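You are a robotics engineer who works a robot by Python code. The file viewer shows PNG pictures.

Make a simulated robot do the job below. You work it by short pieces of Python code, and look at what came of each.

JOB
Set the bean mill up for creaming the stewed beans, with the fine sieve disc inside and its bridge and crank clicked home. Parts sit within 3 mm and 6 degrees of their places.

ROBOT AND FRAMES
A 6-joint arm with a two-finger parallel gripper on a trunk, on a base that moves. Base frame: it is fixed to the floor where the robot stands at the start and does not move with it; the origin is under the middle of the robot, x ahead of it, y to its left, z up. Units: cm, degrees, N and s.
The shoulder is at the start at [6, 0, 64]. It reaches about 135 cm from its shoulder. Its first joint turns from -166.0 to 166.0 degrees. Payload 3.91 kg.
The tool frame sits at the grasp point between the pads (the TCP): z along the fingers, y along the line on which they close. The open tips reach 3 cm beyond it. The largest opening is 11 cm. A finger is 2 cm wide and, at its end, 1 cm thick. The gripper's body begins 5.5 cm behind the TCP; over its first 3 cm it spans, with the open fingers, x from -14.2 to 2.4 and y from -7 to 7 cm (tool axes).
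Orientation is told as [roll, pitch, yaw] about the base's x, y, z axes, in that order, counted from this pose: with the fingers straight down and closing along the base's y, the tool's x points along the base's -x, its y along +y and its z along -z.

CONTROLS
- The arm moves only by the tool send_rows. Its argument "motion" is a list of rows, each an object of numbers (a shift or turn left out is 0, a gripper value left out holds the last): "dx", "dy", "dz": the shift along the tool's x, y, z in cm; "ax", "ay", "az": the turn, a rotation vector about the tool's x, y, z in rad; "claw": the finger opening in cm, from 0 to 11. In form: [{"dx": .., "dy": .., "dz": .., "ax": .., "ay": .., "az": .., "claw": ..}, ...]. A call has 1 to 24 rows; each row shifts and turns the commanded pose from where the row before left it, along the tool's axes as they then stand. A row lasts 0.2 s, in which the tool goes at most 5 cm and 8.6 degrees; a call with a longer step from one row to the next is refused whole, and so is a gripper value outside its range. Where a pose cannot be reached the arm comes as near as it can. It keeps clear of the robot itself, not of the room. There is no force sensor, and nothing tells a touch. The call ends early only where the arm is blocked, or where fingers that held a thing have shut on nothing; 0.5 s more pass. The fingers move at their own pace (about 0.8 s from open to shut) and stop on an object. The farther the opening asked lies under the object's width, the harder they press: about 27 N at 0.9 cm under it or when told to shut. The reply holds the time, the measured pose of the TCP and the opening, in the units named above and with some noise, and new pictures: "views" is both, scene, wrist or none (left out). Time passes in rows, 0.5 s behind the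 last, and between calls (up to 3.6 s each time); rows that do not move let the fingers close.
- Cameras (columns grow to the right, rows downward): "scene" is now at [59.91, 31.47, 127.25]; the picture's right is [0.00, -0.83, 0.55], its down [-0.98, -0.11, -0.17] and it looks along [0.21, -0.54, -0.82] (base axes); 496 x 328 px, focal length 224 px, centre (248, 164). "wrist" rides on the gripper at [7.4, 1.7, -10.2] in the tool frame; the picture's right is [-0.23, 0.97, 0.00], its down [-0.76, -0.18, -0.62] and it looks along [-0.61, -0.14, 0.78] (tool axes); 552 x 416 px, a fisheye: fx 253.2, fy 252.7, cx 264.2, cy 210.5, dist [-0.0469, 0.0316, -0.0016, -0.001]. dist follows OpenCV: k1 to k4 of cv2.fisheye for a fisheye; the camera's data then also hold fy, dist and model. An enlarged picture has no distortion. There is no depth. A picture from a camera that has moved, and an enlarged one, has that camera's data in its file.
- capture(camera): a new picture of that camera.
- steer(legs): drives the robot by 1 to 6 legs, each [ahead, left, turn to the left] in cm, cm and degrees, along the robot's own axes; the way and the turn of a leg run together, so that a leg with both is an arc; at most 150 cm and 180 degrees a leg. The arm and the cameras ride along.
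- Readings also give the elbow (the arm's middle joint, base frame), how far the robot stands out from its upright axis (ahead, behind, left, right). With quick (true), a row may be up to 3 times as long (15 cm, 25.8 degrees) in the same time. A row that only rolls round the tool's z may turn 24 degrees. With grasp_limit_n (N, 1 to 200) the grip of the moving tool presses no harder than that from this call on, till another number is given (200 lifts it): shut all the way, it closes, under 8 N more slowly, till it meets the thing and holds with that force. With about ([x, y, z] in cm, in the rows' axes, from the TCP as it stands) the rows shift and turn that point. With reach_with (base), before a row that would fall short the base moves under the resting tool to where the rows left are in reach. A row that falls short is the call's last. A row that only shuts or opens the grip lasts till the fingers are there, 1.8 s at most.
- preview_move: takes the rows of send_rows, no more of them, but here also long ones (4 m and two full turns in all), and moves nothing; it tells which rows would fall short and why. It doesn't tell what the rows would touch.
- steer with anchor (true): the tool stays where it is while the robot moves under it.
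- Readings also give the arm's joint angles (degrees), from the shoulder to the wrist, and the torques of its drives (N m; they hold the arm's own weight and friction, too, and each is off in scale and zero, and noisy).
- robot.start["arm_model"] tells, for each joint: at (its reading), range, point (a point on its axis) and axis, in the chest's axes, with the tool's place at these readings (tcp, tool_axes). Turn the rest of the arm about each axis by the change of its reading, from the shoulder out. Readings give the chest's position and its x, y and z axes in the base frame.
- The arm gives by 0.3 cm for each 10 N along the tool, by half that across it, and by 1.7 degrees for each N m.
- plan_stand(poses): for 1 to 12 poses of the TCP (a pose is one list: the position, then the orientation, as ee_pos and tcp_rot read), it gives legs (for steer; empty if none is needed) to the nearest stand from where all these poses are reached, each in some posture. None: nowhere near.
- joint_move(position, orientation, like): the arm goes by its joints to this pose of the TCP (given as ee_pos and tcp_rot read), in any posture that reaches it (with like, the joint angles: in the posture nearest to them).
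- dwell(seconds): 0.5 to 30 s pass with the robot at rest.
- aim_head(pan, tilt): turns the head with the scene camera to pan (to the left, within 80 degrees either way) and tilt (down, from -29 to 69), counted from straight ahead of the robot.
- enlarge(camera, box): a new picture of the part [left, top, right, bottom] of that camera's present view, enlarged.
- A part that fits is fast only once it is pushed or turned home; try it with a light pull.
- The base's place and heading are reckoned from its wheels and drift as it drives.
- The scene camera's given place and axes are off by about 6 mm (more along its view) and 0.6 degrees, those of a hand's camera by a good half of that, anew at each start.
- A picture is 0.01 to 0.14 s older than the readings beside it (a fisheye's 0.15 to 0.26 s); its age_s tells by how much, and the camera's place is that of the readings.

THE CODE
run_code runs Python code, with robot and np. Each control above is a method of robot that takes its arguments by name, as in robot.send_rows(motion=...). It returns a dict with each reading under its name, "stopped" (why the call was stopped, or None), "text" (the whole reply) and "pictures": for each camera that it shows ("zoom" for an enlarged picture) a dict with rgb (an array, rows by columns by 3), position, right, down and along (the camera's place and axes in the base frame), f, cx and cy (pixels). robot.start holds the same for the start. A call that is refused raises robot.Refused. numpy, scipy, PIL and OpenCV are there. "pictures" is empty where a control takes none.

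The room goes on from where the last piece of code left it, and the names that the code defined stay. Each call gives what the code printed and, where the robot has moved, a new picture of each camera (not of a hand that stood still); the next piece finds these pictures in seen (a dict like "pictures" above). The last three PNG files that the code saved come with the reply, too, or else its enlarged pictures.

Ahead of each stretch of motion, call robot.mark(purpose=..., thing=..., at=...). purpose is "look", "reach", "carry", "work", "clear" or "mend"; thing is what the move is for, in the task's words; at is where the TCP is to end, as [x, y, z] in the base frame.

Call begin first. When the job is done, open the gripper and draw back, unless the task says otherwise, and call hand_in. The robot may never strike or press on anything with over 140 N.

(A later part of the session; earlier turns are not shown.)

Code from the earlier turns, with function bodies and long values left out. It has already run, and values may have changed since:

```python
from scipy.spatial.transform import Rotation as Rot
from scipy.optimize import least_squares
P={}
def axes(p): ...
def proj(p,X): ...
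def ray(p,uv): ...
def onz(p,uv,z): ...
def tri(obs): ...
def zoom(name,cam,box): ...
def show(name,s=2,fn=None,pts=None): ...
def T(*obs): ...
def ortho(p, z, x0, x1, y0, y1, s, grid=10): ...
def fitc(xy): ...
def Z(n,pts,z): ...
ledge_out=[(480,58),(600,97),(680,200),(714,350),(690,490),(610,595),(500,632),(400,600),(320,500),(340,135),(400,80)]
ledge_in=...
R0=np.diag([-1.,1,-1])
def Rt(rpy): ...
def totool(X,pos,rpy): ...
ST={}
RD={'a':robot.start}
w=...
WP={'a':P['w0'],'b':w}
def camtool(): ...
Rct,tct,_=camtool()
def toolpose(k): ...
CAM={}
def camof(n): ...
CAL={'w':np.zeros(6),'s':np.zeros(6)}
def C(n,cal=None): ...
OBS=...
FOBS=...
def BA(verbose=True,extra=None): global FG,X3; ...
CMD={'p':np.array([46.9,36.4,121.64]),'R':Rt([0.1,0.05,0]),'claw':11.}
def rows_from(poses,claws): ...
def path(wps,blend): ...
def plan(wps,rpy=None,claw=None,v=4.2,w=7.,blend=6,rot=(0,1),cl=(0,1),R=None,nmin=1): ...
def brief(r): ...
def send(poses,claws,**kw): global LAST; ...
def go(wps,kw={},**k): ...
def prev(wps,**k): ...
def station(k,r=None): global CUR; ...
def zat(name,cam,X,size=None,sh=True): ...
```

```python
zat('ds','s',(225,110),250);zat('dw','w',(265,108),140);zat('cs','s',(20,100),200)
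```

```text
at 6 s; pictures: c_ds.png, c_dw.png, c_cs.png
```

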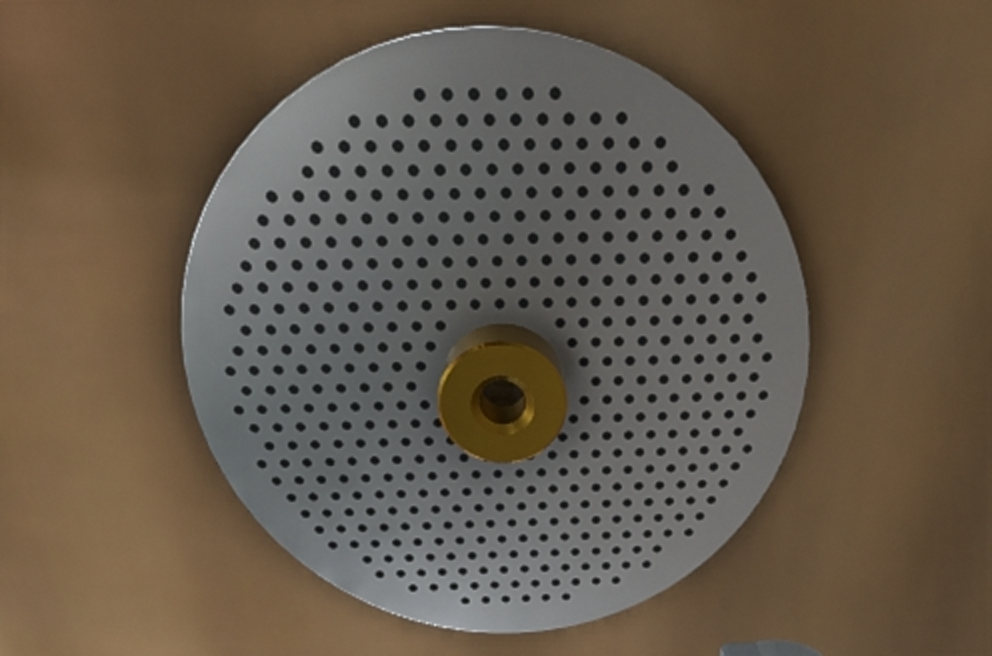

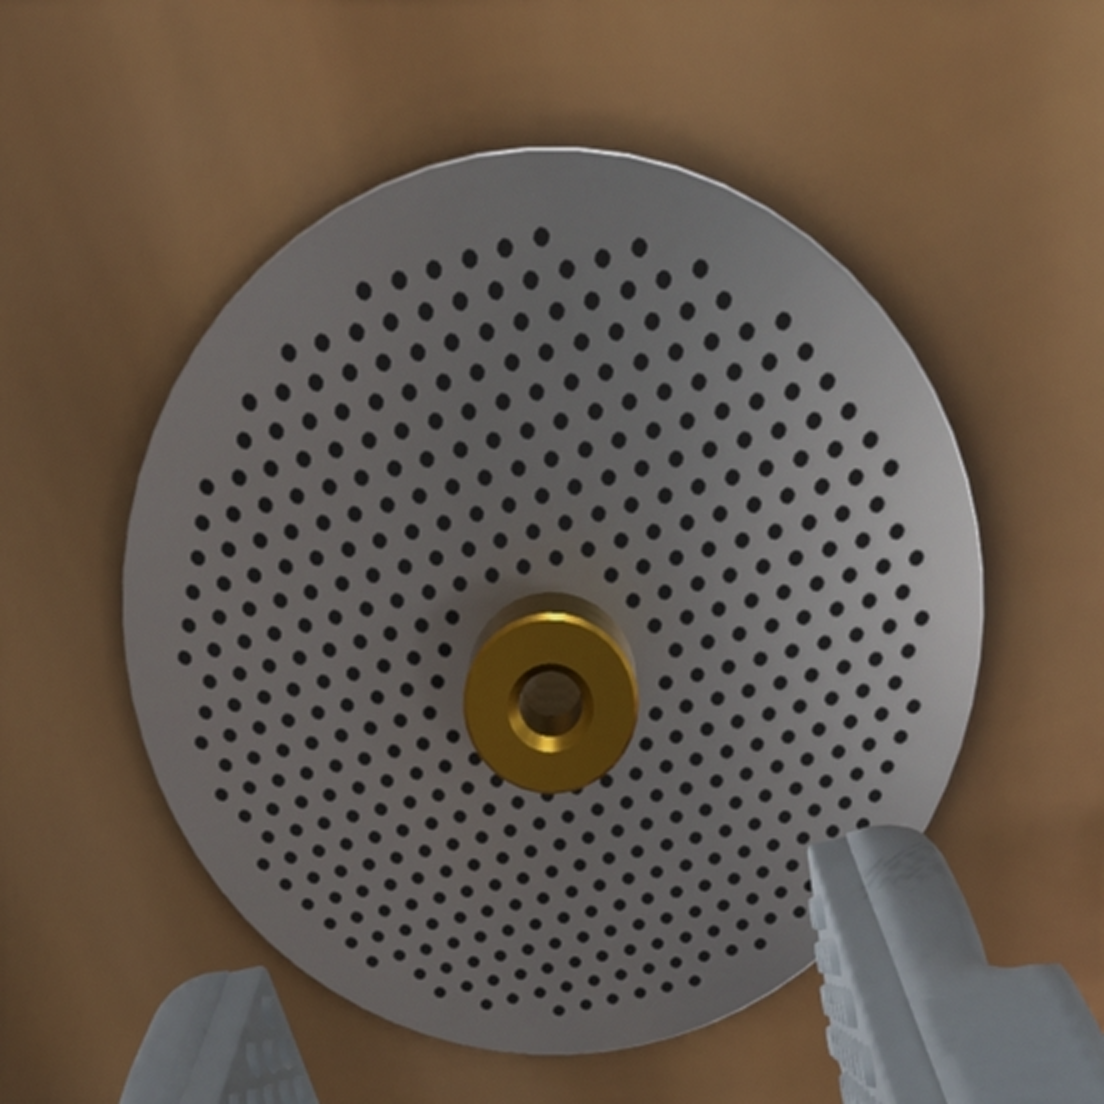

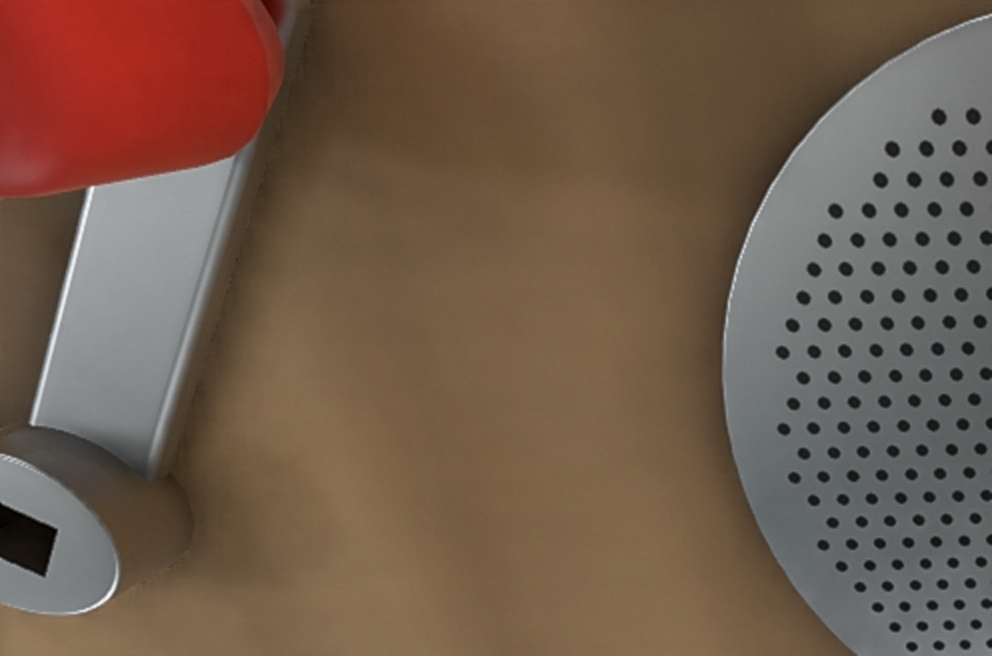

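```python
OBS['dhub']+=[('c_hs',474.5,381),('c_hw',562,614)]
OBS['h1']=[('c_ds',420,94),('c_dw',694,981),('a_disc',233.5,222.5),('a_w2',684,774)]
OBS['h2']=[('c_ds',555,93),('c_dw',559,1011),('a_disc',287.5,136.5),('a_w2',673,849)]
OBS['h3']=[('c_ds',465,601),('c_dw',541,237),('a_disc',710,507),('a_w2',203,736)]
OBS['h4']=[('c_ds',566,597),('c_dw',364,291),('a_disc',749,425),('a_w2',203,813)]
OBS['c1']+=[('c_cw',404,683)];OBS['c2']+=[('c_cw',359,655),('c_cs',58,529)];OBS['c3']+=[('c_cw',416,584),('c_cs',47,577)];OBS['c4']+=[('c_cw',462,614)]
SC={}
def C(n,cal=None,sc=None):
    p=P[n];e=(cal or CAL)[camof(n)];A=axes(p)
    q=dict(p);o=p['position']+e[:3]@A
    A2=Rot.from_rotvec(np.radians(e[3:6])).as_matrix().T@A
    sc=SC if sc is None else sc
    if ST[n] in sc:
        g=sc[ST[n]];t=np.array(RD[ST[n]]['ee_pos']);G=Rot.from_rotvec(np.radians(g[3:])).as_matrix()
        o=t+g[:3]+G@(o-t);A2=A2@G.T
    q['position']=o;q['right'],q['down'],q['along']=A2;return q
def BA(verbose=True,extra=None,only=None):
    global X3,FG,SC
    keys=list(OBS);X0=[tri([(C(n),(u/2,v/2)) for n,u,v in OBS[k]])[0] for k in keys]
    names=sorted({o[0] for k in keys for o in OBS[k]});fn=sorted({o[0] for o in FOBS})
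    sts=sorted({ST[n] for n in names});ns=len(sts);o0=15+6*ns
    TP={k:toolpose(k) for k in WP}
    loc=lambda n,u,v: axes(P[n])@ray(P[n],(u/2,v/2))[0]
    ob=[(i,n,loc(n,u,v)) for i,k in enumerate(keys) for n,u,v in OBS[k]];fo=[(n,loc(n,u,v),sx,sy) for n,u,v,sx,sy in FOBS]
    def f(x,det=False):
        cal={'w':x[:6],'s':x[6:12]};fw,fz,fy=x[12:15];sc=dict(zip(sts,x[15:o0].reshape(-1,6)));Xs=x[o0:].reshape(-1,3)
        g=lambda q:(q['position'],np.array([q['right'],q['down'],q['along']]))
        Q={n:g(C(n,cal,sc)) for n in names};F={n:g(C(n,cal,{})) for n in fn}
        d=np.array([l@Q[n][1] for i,n,l in ob]+[l@F[n][1] for n,l,_,_ in fo])
        e=np.array([Xs[i]-Q[n][0] for i,n,l in ob]+[TP[ST[n]][0]+TP[ST[n]][1]@np.array([sx*fw,sy*(RD[ST[n]]['finger_gap']/2+fy),fz])-F[n][0] for n,l,sx,sy in fo])
        D=np.linalg.norm(e,axis=1);e=e-d*(e*d).sum(1)[:,None]
        if det: return [(l,n,round(float(a),3)) for (l,n),a in zip([(keys[i],n) for i,n,l in ob]+[('fing',o[0]) for o in fo],np.linalg.norm(e,axis=1))]
        s0=np.r_[np.full(len(ob),.01),np.full(len(fo),.02)]
        res=[(e/np.hypot(s0,D*.0006)[:,None]).ravel(),x[:3]/1.,x[3:6]/.6,x[6:9]/.8,x[9:12]/.7,[(fw-1)/.05,(fz-3)/.1,fy/.05],(x[15:o0].reshape(-1,6)/np.array([.03]*3+[.06]*3)).ravel()]
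        if extra: res.append(extra(dict(zip(keys,Xs))))
        return np.concatenate(res)
    s=least_squares(f,np.r_[CAL['w'],CAL['s'],1,3,0,np.zeros(6*ns),np.ravel(X0)],max_nfev=8)
    CAL['w'],CAL['s']=s.x[:6],s.x[6:12];FG=s.x[12:15];SC=dict(zip(sts,s.x[15:o0].reshape(-1,6)));X3=dict(zip(keys,s.x[o0:].reshape(-1,3)))
    sd=np.sqrt(np.diag(np.linalg.inv(s.jac.T@s.jac)))
    print('cost',s.cost,'CAL',CAL,'sd',sd[:15],'fing',FG,SC)
    if verbose:
        L=f(s.x,True)
        for i,k in enumerate(keys):
            if only is None or k.startswith(only): print(k,X3[k],sd[o0+3*i:o0+3+3*i],[(n,e) for l,n,e in L if l==k])
        print([(n,e) for l,n,e in L if l=='fing'])
BA()
def Z(n,pts,z): return onz(C(n),np.array(pts,float)/2,z)
zd=np.mean([X3[k][2] for k in ['h1','h2','h3','h4']])
print('disc',zd,fitc(Z('c_ds',[(182,320),(490,25),(809,325),(505,633)],zd)),fitc(Z('c_dw',[(123,590),(555,147),(984,595),(555,1054)],zd)))
print('hub',fitc(Z('c_hs',[(278,372),(474,189),(669,372),(476,556)],X3['dhub'][2]-.05)),'hole',fitc(Z('c_hs',[(404,372),(475,305),(546,372),(476,438)],X3['dhub'][2]-.15)),'chamfer',fitc(Z('c_hs',[(379,381),(475,291),(570,381),(476,470)],X3['dhub'][2])))
for z in [94,95,96]:
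    print(z,fitc(Z('a_bot',ledge_out,z)),fitc(Z('a_bot',ledge_in,z)))
```

```text
cost 37.486828692399605 CAL {'w': array([ 0.04,  0.4 ,  1.07, -0.42, -0.68, -0.01]), 's': array([ 0.03,  0.16, -0.49, -0.12, -0.08, -0.24])} sd [0.03 0.05 0.05 0.09 0.07 0.07 0.02 0.05 0.05 0.12 0.09 0.06 0.01 0.06 0.02] fing [0.97 3.02 0.08] {'a': array([-0.  , -0.02,  0.  , -0.03, -0.01, -0.06]), 'c': array([ 0.  ,  0.02, -0.  ,  0.  ,  0.01,  0.02])}
dhub [81.98 23.06 87.56] [0.04 0.04 0.07] [('a_disc', 0.01), ('a_w2', 0.042), ('c_hs', 0.013), ('c_hw', 0.021)]
c1 [67.05 28.48 87.58] [0.04 0.04 0.07] [('a_crank', 0.015), ('a_w2', 0.006), ('c_cw', 0.005)]
c2 [67.57 27.71 87.57] [0.04 0.04 0.07] [('a_crank', 0.011), ('a_w2', 0.016), ('c_cw', 0.025), ('c_cs', 0.022)]
c3 [66.8  27.19 87.56] [0.04 0.04 0.07] [('a_crank', 0.015), ('a_w2', 0.003), ('c_cw', 0.035), ('c_cs', 0.031)]
c4 [66.27 27.97 87.59] [0.04 0.04 0.07] [('a_crank', 0.005), ('a_w2', 0.006), ('c_cw', 0.005)]
rtop [ 51.7  -51.9   97.27] [0.11 0.52 0.25] [('a_rot', 0.043), ('a_w', 0.05)]
blade [ 46.31 -51.78  90.4 ] [0.11 0.52 0.29] [('a_rot', 0.03), ('a_w', 0.034)]
bhole [ 67.7  -43.36  87.44] [0.15 0.48 0.29] [('a_br', 0.026), ('a_w', 0.033)]
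bc1 [ 62.19 -53.56  87.87] [0.14 0.57 0.31] [('a_br', 0.055), ('a_w', 0.066)]
bc2 [ 64.31 -53.49  88.41] [0.15 0.58 0.31] [('a_br', 0.073), ('a_w', 0.089)]
s1a [ 66.59  17.95 104.11] [0.06 0.06 0.11] [('a_seat1', 0.016), ('a_w5', 0.032)]
s1b [ 63.24  19.16 104.12] [0.05 0.06 0.11] [('a_seat1', 0.015), ('a_f1', 0.027)]
s1c [ 62.77  17.88 104.17] [0.05 0.06 0.11] [('a_seat1', 0.008), ('a_f1', 0.015)]
s1d [ 66.13  16.63 104.1 ] [0.05 0.07 0.11] [('a_seat1', 0.013), ('a_w5', 0.026)]
s1e [ 63.29  19.11 103.18] [0.05 0.05 0.11] [('a_seat1', 0.014), ('a_f1', 0.026)]
s2a [ 55.34  -2.85 104.19] [0.05 0.13 0.13] [('a_seat2', 0.015), ('a_w5', 0.022)]
s2b [ 55.79  -1.59 104.13] [0.05 0.12 0.13] [('a_seat2', 0.012), ('a_w5', 0.017)]
s2c [ 59.1   -2.71 104.22] [0.06 0.13 0.13] [('a_seat2', 0.011), ('a_w5', 0.017)]
s2d [ 58.62  -3.91 104.28] [0.06 0.14 0.13] [('a_seat2', 0.021), ('a_w5', 0.031)]
lid [ 51.71 -23.09  88.09] [0.08 0.26 0.21] [('a_seat2', 0.001), ('a_w', 0.001)]
h1 [82.6  28.2  86.45] [0.04 0.04 0.07] [('c_ds', 0.008), ('c_dw', 0.018), ('a_disc', 0.019), ('a_w2', 0.02)]
h2 [84.71 27.45 86.48] [0.04 0.04 0.07] [('c_ds', 0.011), ('c_dw', 0.022), ('a_disc', 0.007), ('a_w2', 0.018)]
h3 [79.24 18.67 86.42] [0.04 0.04 0.07] [('c_ds', 0.019), ('c_dw', 0.017), ('a_disc', 0.012), ('a_w2', 0.016)]
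h4 [81.36 17.93 86.42] [0.04 0.04 0.07] [('c_ds', 0.016), ('c_dw', 0.015), ('a_disc', 0.001), ('a_w2', 0.03)]
[('a_f1', 0.046), ('a_f1', 0.052), ('a_f2', 0.015), ('a_f2', 0.013), ('b_f1', 0.021), ('b_f1', 0.017), ('b_f2', 0.053), ('b_f2', 0.043)]
disc 86.44424209578182 (array([81.99, 23.1 ]), np.float64(5.982336171266523), np.float64(0.008341827846271419)) (array([81.97, 23.04]), np.float64(6.015553436898626), np.float64(0.0007961842488732967))
hub (array([81.97, 23.06]), np.float64(1.1916017879635359), np.float64(0.0008347071146375255)) hole (array([81.97, 23.06]), np.float64(0.4345937893736283), np.float64(0.0009564558211140936)) chamfer (array([81.97, 23.06]), np.float64(0.5807288621729267), np.float64(0.0005404865395668119))
94 (array([61.05,  6.37]), np.float64(6.265855751401599), np.float64(0.09144442266021711)) (array([61.  ,  6.63]), np.float64(5.571912589394628), np.float64(0.0671155259026399))
95 (array([61.01,  7.12]), np.float64(6.079618584444559), np.float64(0.08872646187625491)) (array([60.96,  7.37]), np.float64(5.406301177904556), np.float64(0.0651206817985217))
96 (array([60.97,  7.87]), np.float64(5.893381417487548), np.float64(0.08600850109229123)) (array([60.92,  8.12]), np.float64(5.2406897664148735), np.float64(0.06312583769439928))
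at 6 s; pictures: none, as the robot has not moved
```

```python
def resync(k=None):
    CMD['p'],CMD['R']=toolpose(k or CUR)
def grip(c,**kw): return send([(CMD['p'],CMD['R'])],[c],**kw)
resync()
robot.mark(purpose='reach',thing='fine sieve disc',at=[81.98,23.05,89.65])
r=go([(81.98,23.05,89.65)],rpy=[0,0,70],v=2.2)
if np.linalg.norm(np.array(r['ee_pos'])-CMD['p'])<.25:
    r=grip(0)
station('d')
```

```text
7 rows stopped None | pos [82.16, 22.85, 89.65] rot [-0.1, -0.2, 70.2] gap 4.75 | err [ 0.18 -0.2   0.  ]
  q [-16.7, 20.0, 0.0, 82.7, 0.1, 76.8, -53.4] tq [-0.88, -44.95, 0.03, -21.2, 0.09, -0.15, -0.06] out [89.3, 30.5, 34.2, 30.5] base [0.09, 0.15, -0.0] head [-3.6, 30.0] {"joints allow a turn about the tool's z of": [220.0, -110.0]}
at 7 s; pictures: scene, wrist
```

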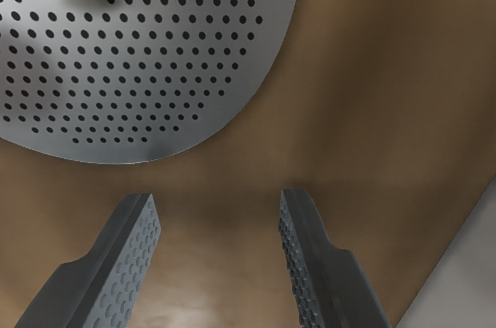

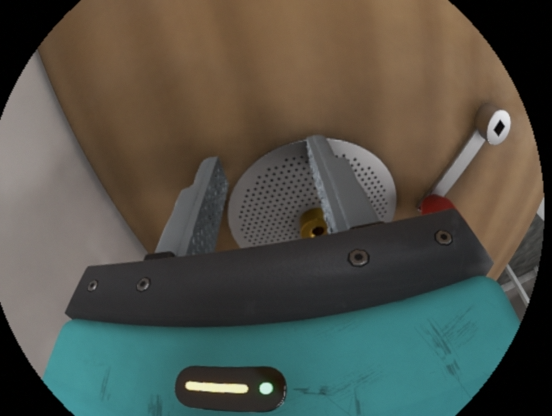

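```python
print('pred crank',proj(C('d_w'),[X3[k] for k in ['c1','c2','c3','c4']]),'pred hub',proj(C('d_w'),X3['dhub']))
print('hub now',onz(C('d_w'),[(318,231)],87.56))
zat('dw','w',(312,200),180);zat('ds','s',(150,100),310);zat('cw','w',(480,140),92)
```

```text
pred crank [[501.11 137.81]
 [495.73 130.89]
 [502.42 120.16]
 [507.86 127.59]] pred hub [[272.32 170.44]]
hub now [[81.88 28.43 87.56]]
at 7 s; pictures: d_dw.png, d_ds.png, d_cw.png
```

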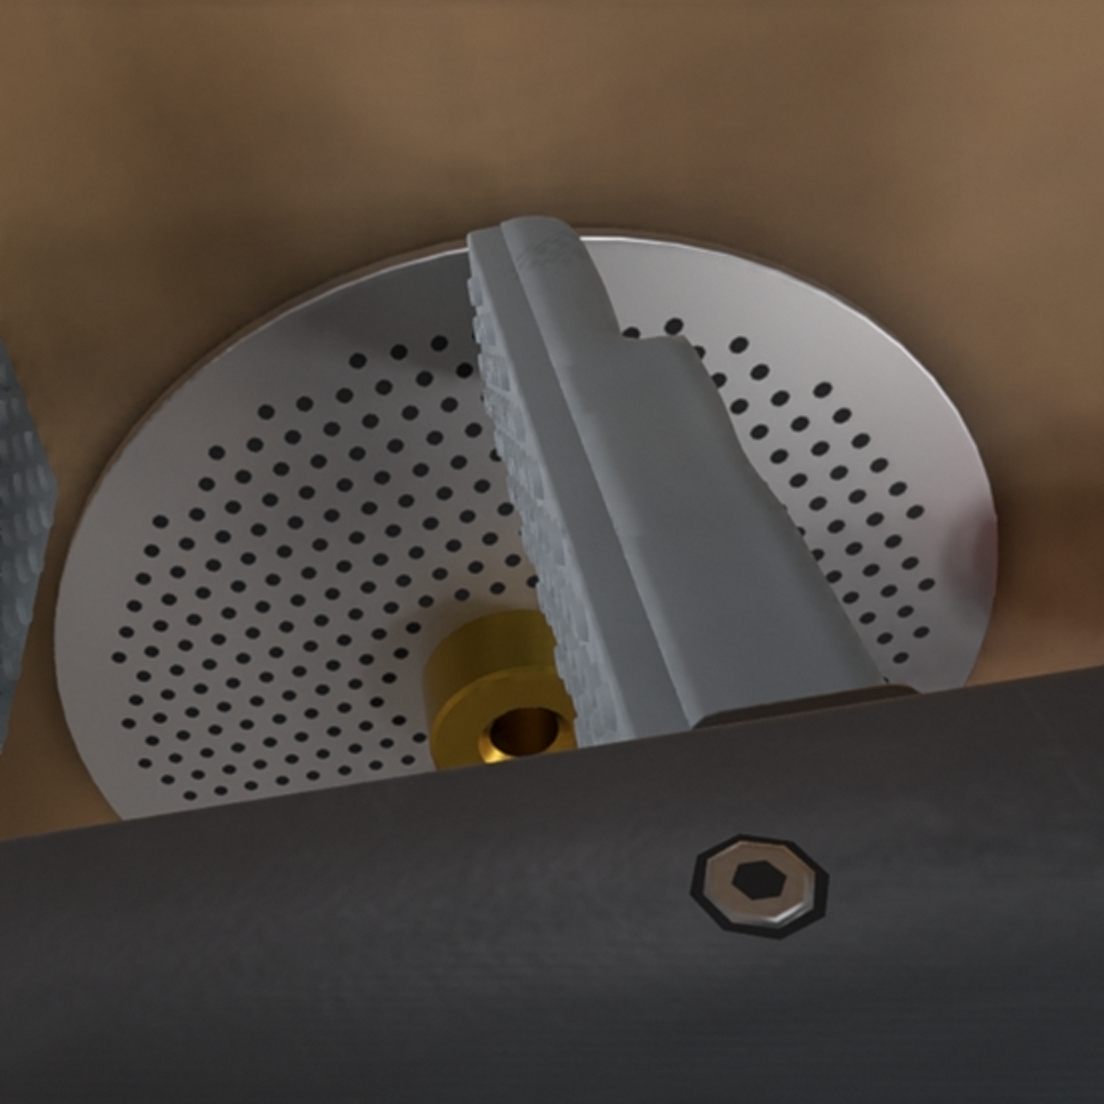

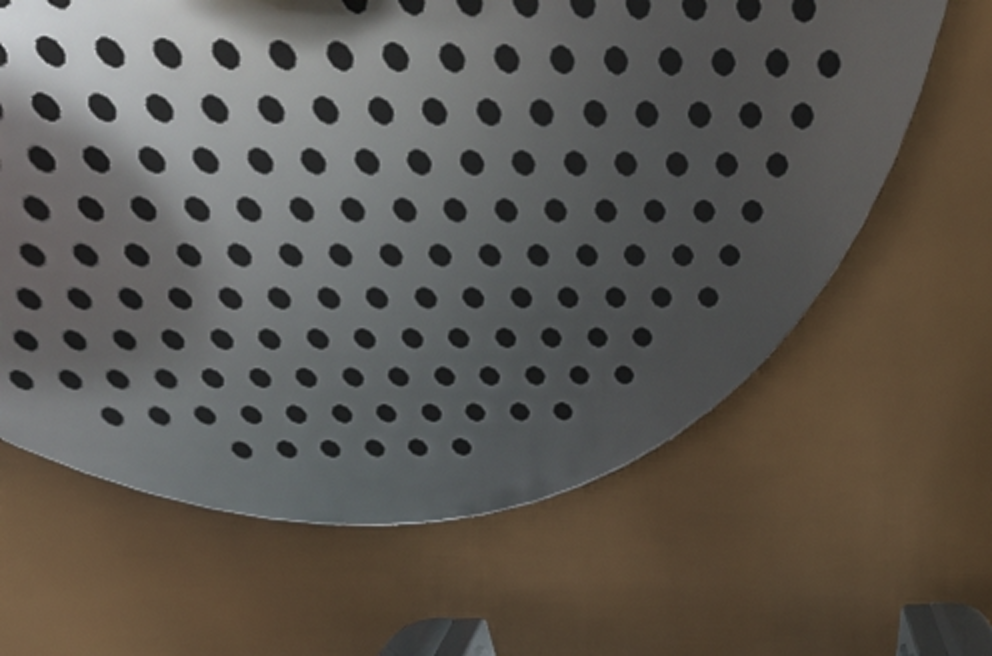

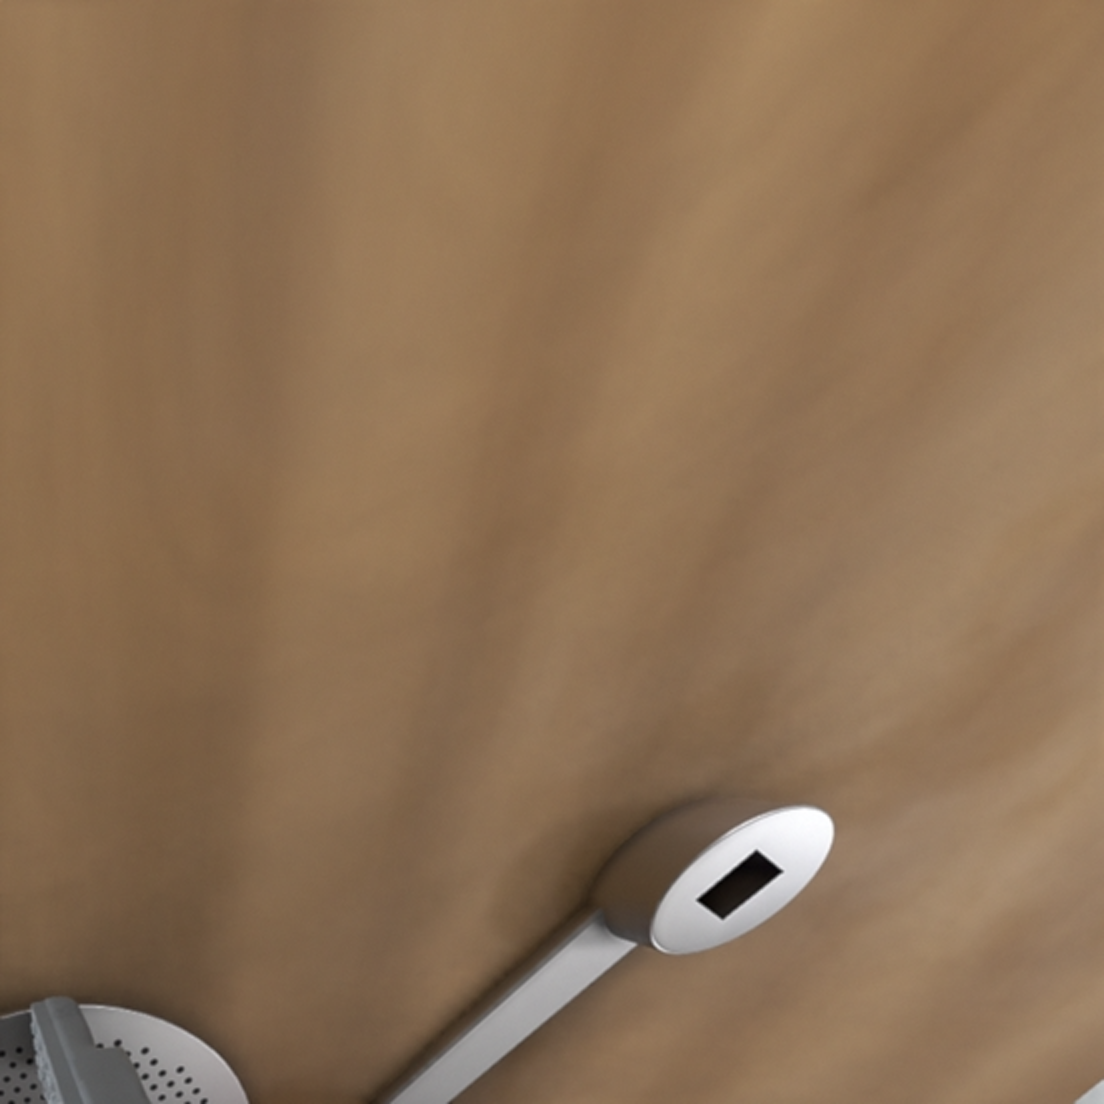

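```python
def T(*obs): return tri([(C(n),(u/2,v/2)) for n,u,v in obs])
print(proj(C('d_cw'),[X3[k] for k in ['c1','c2','c3','c4']])*2)
for k,uv in zip(['c1','c2','c3','c4'],[(723,919),(696,900),(757,850),(784,872)]): print(Z('d_cw',[uv],X3[k][2])[0]-X3[k])
print('h4',T(('d_ds',461,447),('d_dw',358,360)),X3['h4'])
print('h3',Z('d_ds',[(242,450)],86.42),X3['h3'])
print(fitc(Z('d_ds',[(0,438),(380,526),(700,421),(880,203),(946,0)],86.44)))
print(fitc(Z('d_dw',[(55,635),(120,820),(600,237),(997,545),(945,692),(850,305),(300,300)],86.44)))
print(Z('d_dw',[(526,740)],87.56))
print(toolpose('d')[0],toolpose('c')[0])
print(LAST['text'])
```

```text
[[740.6  920.32]
 [711.66 900.43]
 [772.62 849.74]
 [802.92 872.09]]
[ 0.29 -0.22  0.  ]
[ 0.25 -0.17  0.  ]
[ 0.24 -0.15  0.  ]
[ 0.29 -0.19  0.  ]
h4 (array([80.87, 25.27, 84.71]), [1.19, 1.19]) [81.36 17.93 86.42]
h3 [[78.78 27.27 86.42]] [79.24 18.67 86.42]
(array([81.63, 31.48]), np.float64(5.886890150550328), np.float64(0.017393172123147987))
(array([81.92, 28.42]), np.float64(5.904136351285095), np.float64(0.05550922032109118))
[[81.91 28.6  87.56]]
[82.25 22.79 89.74] [81.89 23.1  99.14]
time_s: 7.3
ee_pos: [82.16, 22.85, 89.65]
tcp_rot: [-0.1, -0.2, 70.2]
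finger_gap: 4.75
joint angles: [-16.7, 20.0, 0.0, 82.7, 0.1, 76.8, -53.4]
joint torques: [-0.88, -44.95, 0.03, -21.2, 0.09, -0.15, -0.06]
elbow: [29.57, 7.39, 118.07]
joints allow a turn about the tool's z of: [220.0, -110.0]
robot x, y, heading: [0.09, 0.15, -0.0]
stands out: [89.3, 30.5, 34.2, 30.5]
chest position: [6.43, 0.16, 63.94]
chest axes: [[1.0, 0.0, -0.0046], [0.0, 1.0, -0.0011], [0.0046, 0.0011, 1.0]]
head pan, tilt: [-3.6, 30.0]
at 7 s; pictures: none, as the robot has not moved
```

```python
print(P['d_w']['age_s'],P['d_s']['age_s'])
LAST=robot.dwell(seconds=0.8);brief(LAST)
station('e');print(toolpose('e')[0],LAST['chest position'],LAST['chest axes'])
for k in 'cde':
    t,R=toolpose(k);print(k,t-RD[k]['ee_pos'],Rot.from_matrix(R@R0).as_euler('xyz',degrees=True),RD[k]['tcp_rot'],R.T@(P[k+'_s']['position']-t),RD[k]['chest position'],RD[k]['chest axes'])
```

```text
0.192 0.027
stopped None | pos [82.16, 22.86, 89.65] rot [-0.1, -0.2, 70.2] gap 4.75 | err [ 0.18 -0.19  0.  ]
  q [-16.7, 20.0, 0.0, 82.7, 0.1, 76.8, -53.4] tq [-0.65, -45.17, -0.12, -21.54, 0.05, -0.08, -0.04] out [89.3, 30.5, 34.2, 30.5] base [0.09, 0.15, -0.0] head [-3.6, 30.0] {}
[82.25 22.79 89.74] [6.43, 0.16, 63.94] [[1.0, 0.0, -0.0045], [0.0, 1.0, -0.0011], [0.0045, 0.0011, 1.0]]
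c [-0.13  0.08 -0.01] [-0.27  0.18 69.99] [-0.3, 0.1, 70.0] [-5.88 -0.66 -3.4 ] [6.42, 0.16, 63.94] [[1.0, 0.0, -0.0044], [0.0, 1.0, -0.001], [0.0044, 0.001, 1.0]]
d [ 0.09 -0.06  0.09] [-0.18 -0.26 70.01] [-0.1, -0.2, 70.2] [-5.99 -0.54 -3.35] [6.43, 0.16, 63.94] [[1.0, 0.0, -0.0046], [0.0, 1.0, -0.0011], [0.0046, 0.0011, 1.0]]
e [ 0.09 -0.07  0.09] [-0.18 -0.26 70.02] [-0.1, -0.2, 70.2] [-5.99 -0.53 -3.35] [6.43, 0.16, 63.94] [[1.0, 0.0, -0.0045], [0.0, 1.0, -0.0011], [0.0045, 0.0011, 1.0]]
at 8 s; pictures: scene, wrist
```

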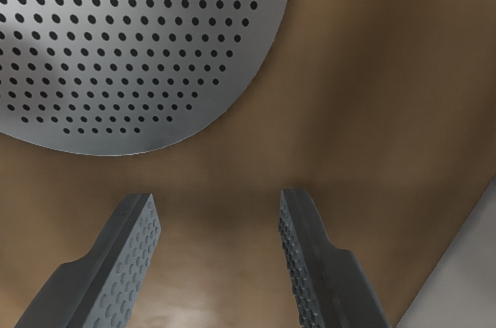

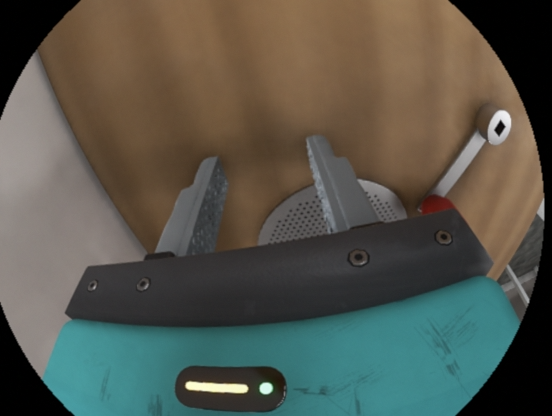

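```python
def eepose(k): return np.array(RD[k]['ee_pos'],float),Rt(RD[k]['tcp_rot'])
def intool(p,k):
    t,R=eepose(k);return R.T@(p['position']-t),axes(p)@R
MOUNT={'w':intool(P['w0'],'a'),'sa':intool(P['s0'],'a'),'sb':intool(P['s1'],'b')}
HEAD={'a':'sa'}
def tp(k,sc=None):
    t,R=eepose(k);sc=SC if sc is None else sc
    if k in sc: g=sc[k];t=t+g[:3];R=Rot.from_rotvec(np.radians(g[3:])).as_matrix()@R
    return t,R
def CT(n,cal=None):
    p=P[n];c=camof(n);e=(cal or CAL)[c];o,A=MOUNT['w' if c=='w' else HEAD.get(ST[n],'sb')]
    q=dict(p);q['position']=o+e[:3]@A
    q['right'],q['down'],q['along']=Rot.from_rotvec(np.radians(e[3:6])).as_matrix().T@A;return q
def C(n,cal=None,sc=None):
    q=CT(n,cal);t,R=tp(ST[n],sc);q['position']=t+R@q['position']
    for a in ['right','down','along']: q[a]=R@q[a]
    return q
def BA(verbose=True,extra=None,only=None,sp=.1,sr=.15):
    global X3,FG,SC
    keys=list(OBS);X0=[tri([(C(n),(u/2,v/2)) for n,u,v in OBS[k]])[0] for k in keys]
    names=sorted({o[0] for k in keys for o in OBS[k]});fn=sorted({o[0] for o in FOBS})
    sts=sorted({ST[n] for n in names});ns=len(sts);o0=15+6*ns
    loc=lambda n,u,v: axes(P[n])@ray(P[n],(u/2,v/2))[0]
    ob=[(i,n,loc(n,u,v)) for i,k in enumerate(keys) for n,u,v in OBS[k]];fo=[(n,loc(n,u,v),sx,sy) for n,u,v,sx,sy in FOBS]
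    rep={}
    for n in names: rep.setdefault((ST[n],camof(n)),n)
    def f(x,det=False):
        cal={'w':x[:6],'s':x[6:12]};fw,fz,fy=x[12:15];sc=dict(zip(sts,x[15:o0].reshape(-1,6)));Xs=x[o0:].reshape(-1,3)
        g=lambda q:(q['position'],np.array([q['right'],q['down'],q['along']]))
        Q0={k:g(C(n,cal,sc)) for k,n in rep.items()};Q={n:Q0[(ST[n],camof(n))] for n in names};F={n:g(CT(n,cal)) for n in fn}
        d=np.array([l@Q[n][1] for i,n,l in ob]+[l@F[n][1] for n,l,_,_ in fo])
        e=np.array([Xs[i]-Q[n][0] for i,n,l in ob]+[np.array([sx*fw,sy*(RD[ST[n]]['finger_gap']/2+fy),fz])-F[n][0] for n,l,sx,sy in fo])
        D=np.linalg.norm(e,axis=1);e=e-d*(e*d).sum(1)[:,None]
        if det: return [(l,n,round(float(a),3)) for (l,n),a in zip([(keys[i],n) for i,n,l in ob]+[('fing',o[0]) for o in fo],np.linalg.norm(e,axis=1))]
        s0=np.r_[np.full(len(ob),.01),np.full(len(fo),.02)]
        res=[(e/np.hypot(s0,D*.0006)[:,None]).ravel(),x[:3]/1.,x[3:6]/.6,x[6:9]/.8,x[9:12]/.7,[(fw-1)/.05,(fz-3)/.03,fy/.05],(x[15:o0].reshape(-1,6)/np.array([sp]*3+[sr]*3)).ravel()]
        if extra: res.append(extra(dict(zip(keys,Xs))))
        return np.concatenate(res)
    s=least_squares(f,np.r_[CAL['w'],CAL['s'],1,3,0,np.zeros(6*ns),np.ravel(X0)],max_nfev=6)
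    CAL['w'],CAL['s']=s.x[:6],s.x[6:12];FG=s.x[12:15];SC=dict(zip(sts,s.x[15:o0].reshape(-1,6)));X3=dict(zip(keys,s.x[o0:].reshape(-1,3)))
    sd=np.sqrt(np.diag(np.linalg.inv(s.jac.T@s.jac)))
    print('cost',s.cost,'CAL',CAL,'sd',sd[:15],'fing',FG,'\n',SC)
    if verbose:
        L=f(s.x,True)
        for i,k in enumerate(keys):
            if only is None or k.startswith(only): print(k,X3[k],sd[o0+3*i:o0+3+3*i],[(n,e) for l,n,e in L if l==k])
        print([(n,e) for l,n,e in L if l=='fing'])
for k,uv in zip(['c1','c2','c3','c4'],[(723,919),(696,900),(757,850),(784,872)]): OBS[k].append(('d_cw',)+uv)
BA()
zat('dw','w',(330,200),160);zat('ds','s',(150,100),310)
```

```text
cost 42.83823552918986 CAL {'w': array([ 0.05,  0.4 ,  1.11, -0.45, -0.7 ,  0.12]), 's': array([ 0.04,  0.2 , -0.43, -0.03, -0.09, -0.14])} sd [0.03 0.04 0.04 0.13 0.09 0.07 0.02 0.03 0.04 0.17 0.11 0.06 0.01 0.03 0.02] fing [0.96 3.   0.05] 
 {'a': array([-0.01, -0.01, -0.03, -0.02, -0.08, -0.1 ]), 'c': array([ 0.01, -0.02, -0.03, -0.01,  0.08,  0.09]), 'd': array([-0.  ,  0.03,  0.06,  0.03,  0.04, -0.01])}
dhub [82.1  23.   87.51] [0.08 0.08 0.09] [('a_disc', 0.012), ('a_w2', 0.045), ('c_hs', 0.018), ('c_hw', 0.029)]
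c1 [67.14 28.45 87.49] [0.08 0.07 0.09] [('a_crank', 0.016), ('a_w2', 0.024), ('c_cw', 0.014), ('d_cw', 0.009)]
c2 [67.67 27.69 87.5 ] [0.08 0.07 0.09] [('a_crank', 0.014), ('a_w2', 0.019), ('c_cw', 0.015), ('c_cs', 0.013), ('d_cw', 0.001)]
c3 [66.9  27.17 87.5 ] [0.08 0.07 0.09] [('a_crank', 0.007), ('a_w2', 0.001), ('c_cw', 0.021), ('c_cs', 0.029), ('d_cw', 0.01)]
c4 [66.37 27.95 87.5 ] [0.08 0.07 0.09] [('a_crank', 0.002), ('a_w2', 0.015), ('c_cw', 0.011), ('d_cw', 0.006)]
rtop [ 51.61 -52.47  96.9 ] [0.18 0.58 0.34] [('a_rot', 0.038), ('a_w', 0.044)]
blade [ 46.21 -52.37  89.96] [0.18 0.59 0.38] [('a_rot', 0.034), ('a_w', 0.039)]
bhole [ 67.77 -43.93  87.04] [0.22 0.53 0.37] [('a_br', 0.033), ('a_w', 0.041)]
bc1 [ 62.21 -54.24  87.43] [0.22 0.65 0.4 ] [('a_br', 0.064), ('a_w', 0.077)]
bc2 [ 64.34 -54.17  87.97] [0.23 0.65 0.4 ] [('a_br', 0.065), ('a_w', 0.079)]
s1a [ 66.61  17.92 104.07] [0.08 0.08 0.11] [('a_seat1', 0.017), ('a_w5', 0.034)]
s1b [ 63.26  19.13 104.07] [0.08 0.08 0.11] [('a_seat1', 0.017), ('a_f1', 0.031)]
s1c [ 62.79  17.85 104.12] [0.08 0.08 0.11] [('a_seat1', 0.01), ('a_f1', 0.018)]
s1d [ 66.15  16.6  104.05] [0.08 0.08 0.11] [('a_seat1', 0.013), ('a_w5', 0.024)]
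s1e [ 63.32  19.08 103.12] [0.08 0.08 0.11] [('a_seat1', 0.016), ('a_f1', 0.03)]
s2a [ 55.33  -2.93 104.04] [0.1  0.14 0.16] [('a_seat2', 0.017), ('a_w5', 0.024)]
s2b [ 55.78  -1.67 103.99] [0.1  0.13 0.15] [('a_seat2', 0.011), ('a_w5', 0.015)]
s2c [ 59.1   -2.8  104.08] [0.1  0.14 0.15] [('a_seat2', 0.012), ('a_w5', 0.018)]
s2d [ 58.62  -4.   104.14] [0.11 0.15 0.16] [('a_seat2', 0.022), ('a_w5', 0.033)]
lid [ 51.7  -23.37  87.77] [0.14 0.3  0.28] [('a_seat2', 0.0), ('a_w', 0.001)]
h1 [82.73 28.15 86.38] [0.08 0.08 0.1 ] [('c_ds', 0.011), ('c_dw', 0.02), ('a_disc', 0.018), ('a_w2', 0.031)]
h2 [84.84 27.4  86.41] [0.08 0.08 0.1 ] [('c_ds', 0.011), ('c_dw', 0.019), ('a_disc', 0.009), ('a_w2', 0.02)]
h3 [79.35 18.61 86.37] [0.08 0.08 0.09] [('c_ds', 0.024), ('c_dw', 0.026), ('a_disc', 0.007), ('a_w2', 0.009)]
h4 [81.47 17.86 86.37] [0.08 0.08 0.1 ] [('c_ds', 0.017), ('c_dw', 0.02), ('a_disc', 0.007), ('a_w2', 0.013)]
[('a_f1', 0.056), ('a_f1', 0.057), ('a_f2', 0.029), ('a_f2', 0.018), ('b_f1', 0.025), ('b_f1', 0.021), ('b_f2', 0.061), ('b_f2', 0.045)]
at 8 s; pictures: e_dw.png, e_ds.png
```

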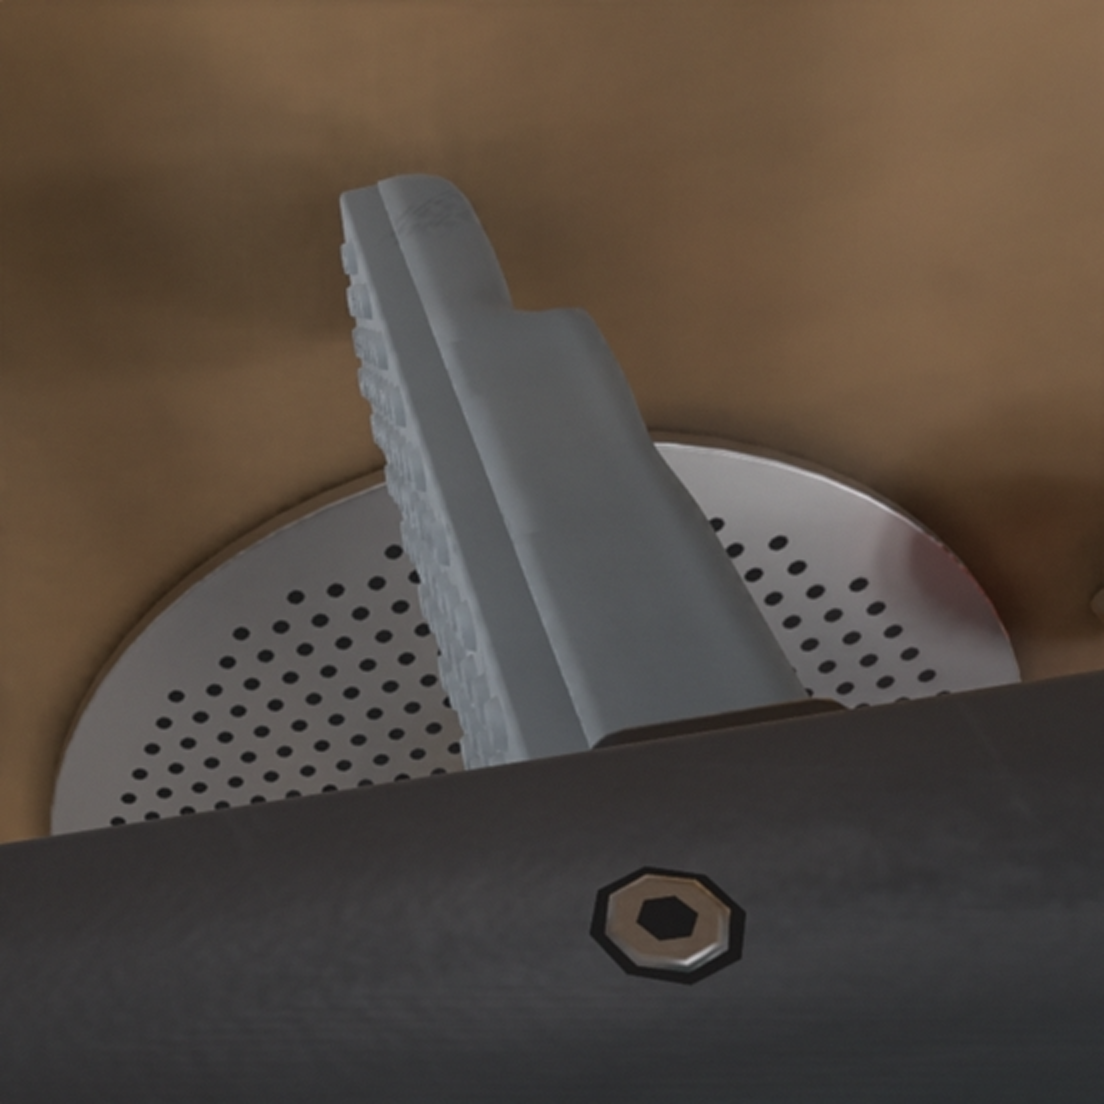

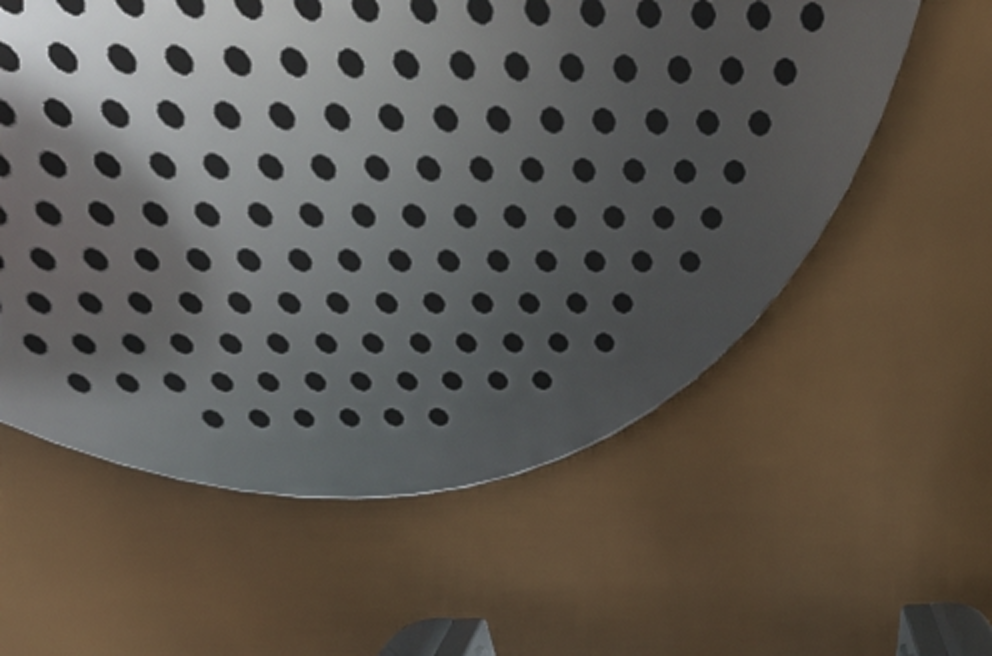

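```python
SC['e']=SC['d']
h4=T(('e_ds',438,417),('e_dw',393,551));print('h4',h4)
h3=Z('e_ds',[(213,418)],86.37)[0];print(h3)
m=(h3+h4[0])/2;d=(h4[0]-h3);d/=np.linalg.norm(d);print('centre',m+5.06*np.array([-d[1],d[0],0]))
print(fitc(Z('e_ds',[(0,422),(350,498),(700,377),(850,185),(920,0)],86.38)))
print(fitc(Z('e_dw',[(54,820),(170,603),(380,474),(680,445),(900,513),(1018,670)],86.38)))
for z in [90,92,94,96]:
    a=onz(C('s0'),[(50,0),(47,25),(37,50),(20,70),(0,84)],z);b=Z('a_w3',[(92,795),(150,690),(260,600),(370,545),(450,517)],z)
    print(z,fitc(a),fitc(b),fitc(np.r_[a,b]))
show(P['s0']['rgb'][:130,:130],7,'t.png')
```

```text
h4 (array([80.84, 26.85, 86.46]), [0.04, 0.04])
[78.65 27.65 86.37]
centre [81.49 32.   86.41]
(array([81.52, 31.94]), np.float64(5.979703530617046), np.float64(0.01033114526435069))
(array([81.53, 31.8 ]), np.float64(5.909823848467502), np.float64(0.040263822330575204))
90 (array([85.31, 59.92]), np.float64(19.601088396670914), np.float64(0.04496215906308809)) (array([87.76, 55.66]), np.float64(16.477375349441093), np.float64(0.05546758306610876)) (array([84.53, 53.03]), np.float64(12.951960469583067), np.float64(0.39255521193718856))
92 (array([83.94, 58.42]), np.float64(18.557894688417818), np.float64(0.042569218401081785)) (array([85.46, 54.79]), np.float64(15.674425688212724), np.float64(0.05276462363916252)) (array([83.35, 53.01]), np.float64(13.322829236562505), np.float64(0.27314473727100985))
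94 (array([82.57, 56.91]), np.float64(17.514700980166143), np.float64(0.040176277739071314)) (array([83.16, 53.93]), np.float64(14.871476026982515), np.float64(0.050061664212216514)) (array([82.13, 53.  ]), np.float64(13.70725812774366), np.float64(0.17115052752901086))
96 (array([81.2, 55.4]), np.float64(16.471507271914692), np.float64(0.0377833370770608)) (array([80.85, 53.07]), np.float64(14.06852636575397), np.float64(0.04735870478526855)) (array([80.9 , 52.98]), np.float64(14.095347317425109), np.float64(0.09432481699186492))
at 8 s; pictures: t.png
```

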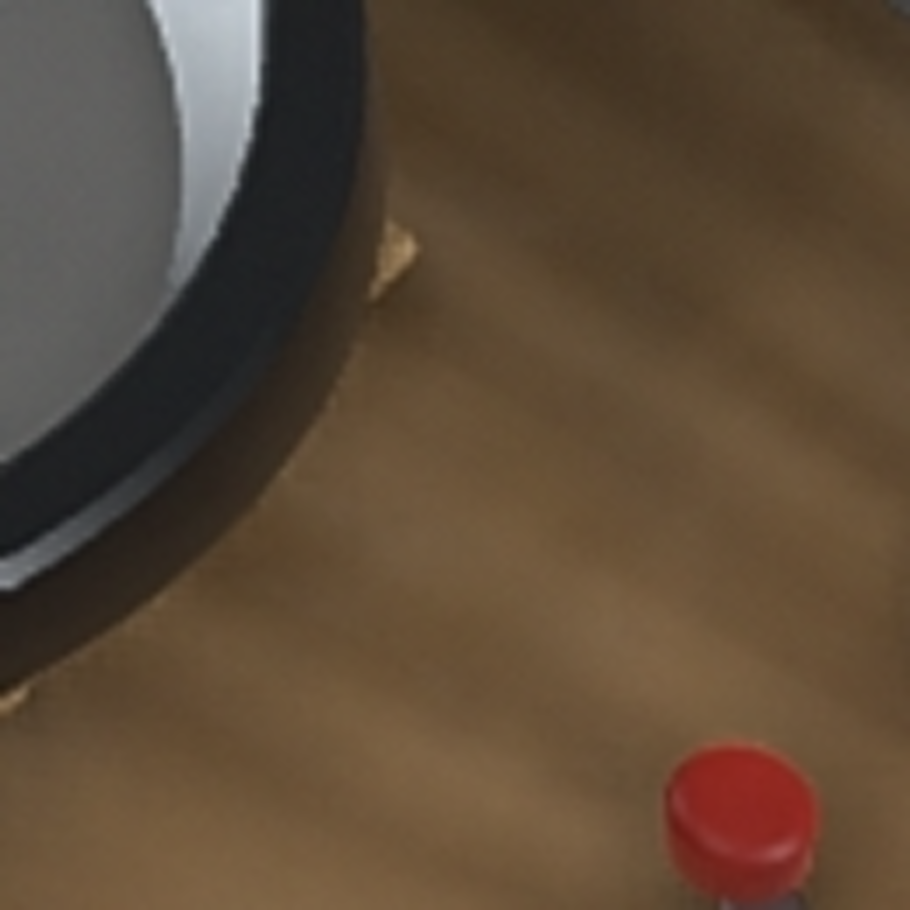

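```python
def fitcirc3(obs,x0,fix=None):
    # obs: list of (cam dict, pixel array); horizontal circle cx,cy,z,r
    def f(x):
        out=[np.linalg.norm(onz(q,uv,x[2])[:,:2]-x[:2],axis=1)-x[3] for q,uv in obs]
        if fix: out.append([(x[i]-v)*100 for i,v in fix.items()])
        return np.concatenate(out)
    s=least_squares(f,x0,loss='soft_l1',f_scale=.05);return s.x,np.std(s.fun)
A=np.array
print('inner',fitcirc3([(C('s0'),A([(265,0),(262,100),(240,190),(175,295),(90,390),(0,462)])/7),(C('a_w3'),A([(120,797),(160,718),(260,632),(380,570),(470,540)])/2)],[80,53,97,12]))
print('outer top',fitcirc3([(C('s0'),A([(365,0),(368,100),(345,220),(290,340),(200,450),(100,530),(0,590)])/7),(C('a_w3'),A([(90,798),(145,692),(255,600),(365,545),(450,513)])/2)],[80,53,97,14]))
print('outer bottom',fitcirc3([(C('s0'),A([(387,150),(368,300),(295,460),(170,590),(30,680)])/7),(C('a_w3'),A([(68,800),(105,690),(200,565),(330,490),(415,462)])/2)],[80,53,95,14]))
print('knob',T(('a_crank',390,108),('a_w2',783,535)),tri([(C('a_crank'),(195,54)),(C('c_w'),(398,166))]))
show('c_w',2,pts=proj(C('c_w'),[(80+14.3*np.cos(a),53+14.3*np.sin(a),97) for a in np.linspace(0,6.28,100)]))
```

```text
inner (array([81.12, 53.36, 96.2 , 13.45]), np.float64(0.05523427684553778))
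outer top (array([80.57, 53.09, 96.89, 14.63]), np.float64(0.08383579665061011))
outer bottom (array([81.42, 53.64, 92.58, 14.76]), np.float64(0.11048257585351438))
knob (array([73.55, 32.12, 90.43]), [0.02, 0.02]) (array([73.67, 32.14, 90.1 ]), [0.01, 0.01])
at 8 s; pictures: c_w.png
```

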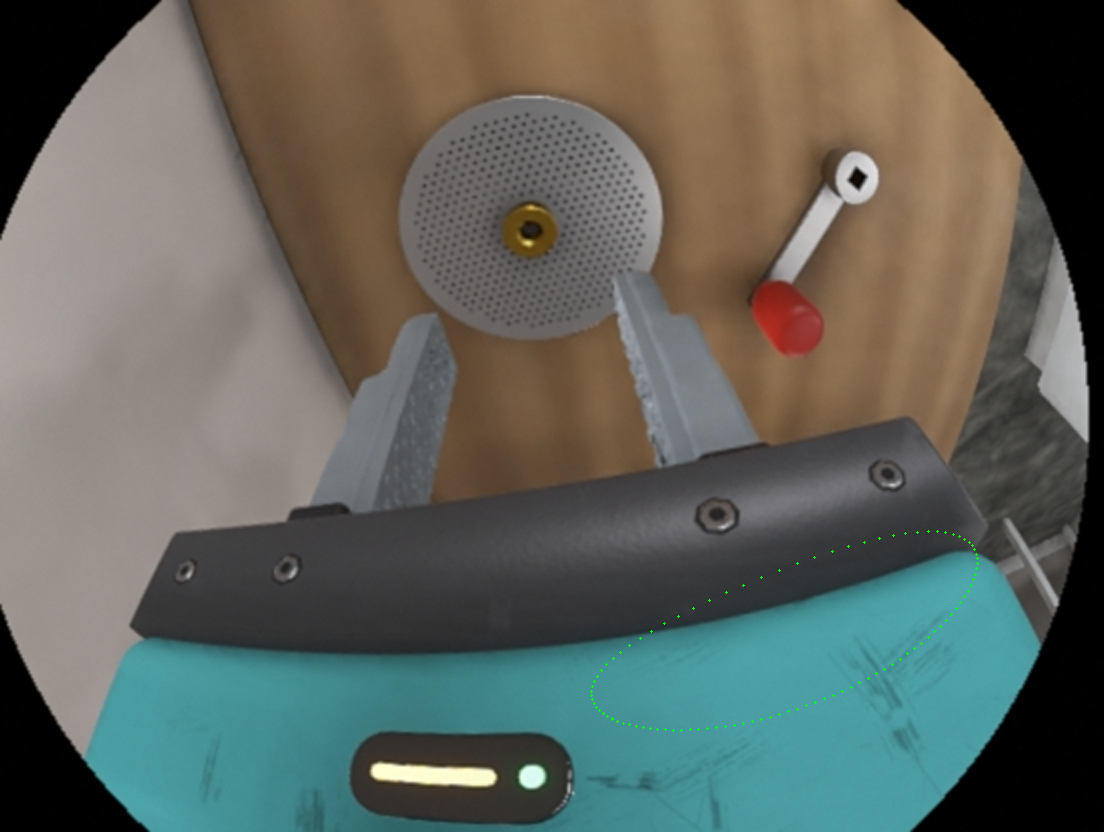

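```python
def resync(r=None):
    r=r or LAST;CMD['p'],CMD['R']=np.array(r['ee_pos'],float),Rt(r['tcp_rot'])
_plan=plan
def plan(wps,tip=None,**k):
    if tip is None: return _plan(wps,**k)
    tip=np.array(tip,float);p0=CMD['p'].copy();CMD['p']=p0+CMD['R']@tip
    try: poses,claws=_plan(wps,**k)
    finally: CMD['p']=p0
    return [(q-S@tip,S) for q,S in poses],claws
def tipnow(tip=(0,0,3)): return np.array(LAST['ee_pos'])+Rt(LAST['tcp_rot'])@np.array(tip,float)
resync()
kw=dict(tip=(0,0,3),rpy=[0,-25,88],rot=(0,.7),blend=2.5,v=2.0,w=6)
W=[(81.9,24.5,88.3),(81.52,30.5,88.3),(81.52,32.33,86.98)]
prev(W,**kw)
robot.mark(purpose='mend',thing='fine sieve disc',at=[81.5,31.1,89.7])
r=go(W,**kw);print(tipnow())
station('f')
zat('hw','w',(81.51,31.93,87.3));zat('hs','s',(81.51,31.93,87.3),200)
```

```text
10 every row is in reach
10 rows stopped None | pos [81.69, 31.17, 89.74] rot [0.4, -25.0, 87.7] gap 4.75 | err [0.21 0.11 0.04]
  q [-16.6, 19.6, 0.0, 85.3, 25.6, 68.8, -79.3] tq [-0.81, -44.66, -0.07, -21.8, 0.68, -0.21, 0.01] out [87.3, 30.5, 37.3, 30.5] base [0.09, 0.15, -0.0] head [-3.6, 30.0] {"joints allow a turn about the tool's z of": [250.0, -90.0]}
[81.72 32.44 87.02]
at 11 s; pictures: scene, wrist, f_hw.png, f_hs.png
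```

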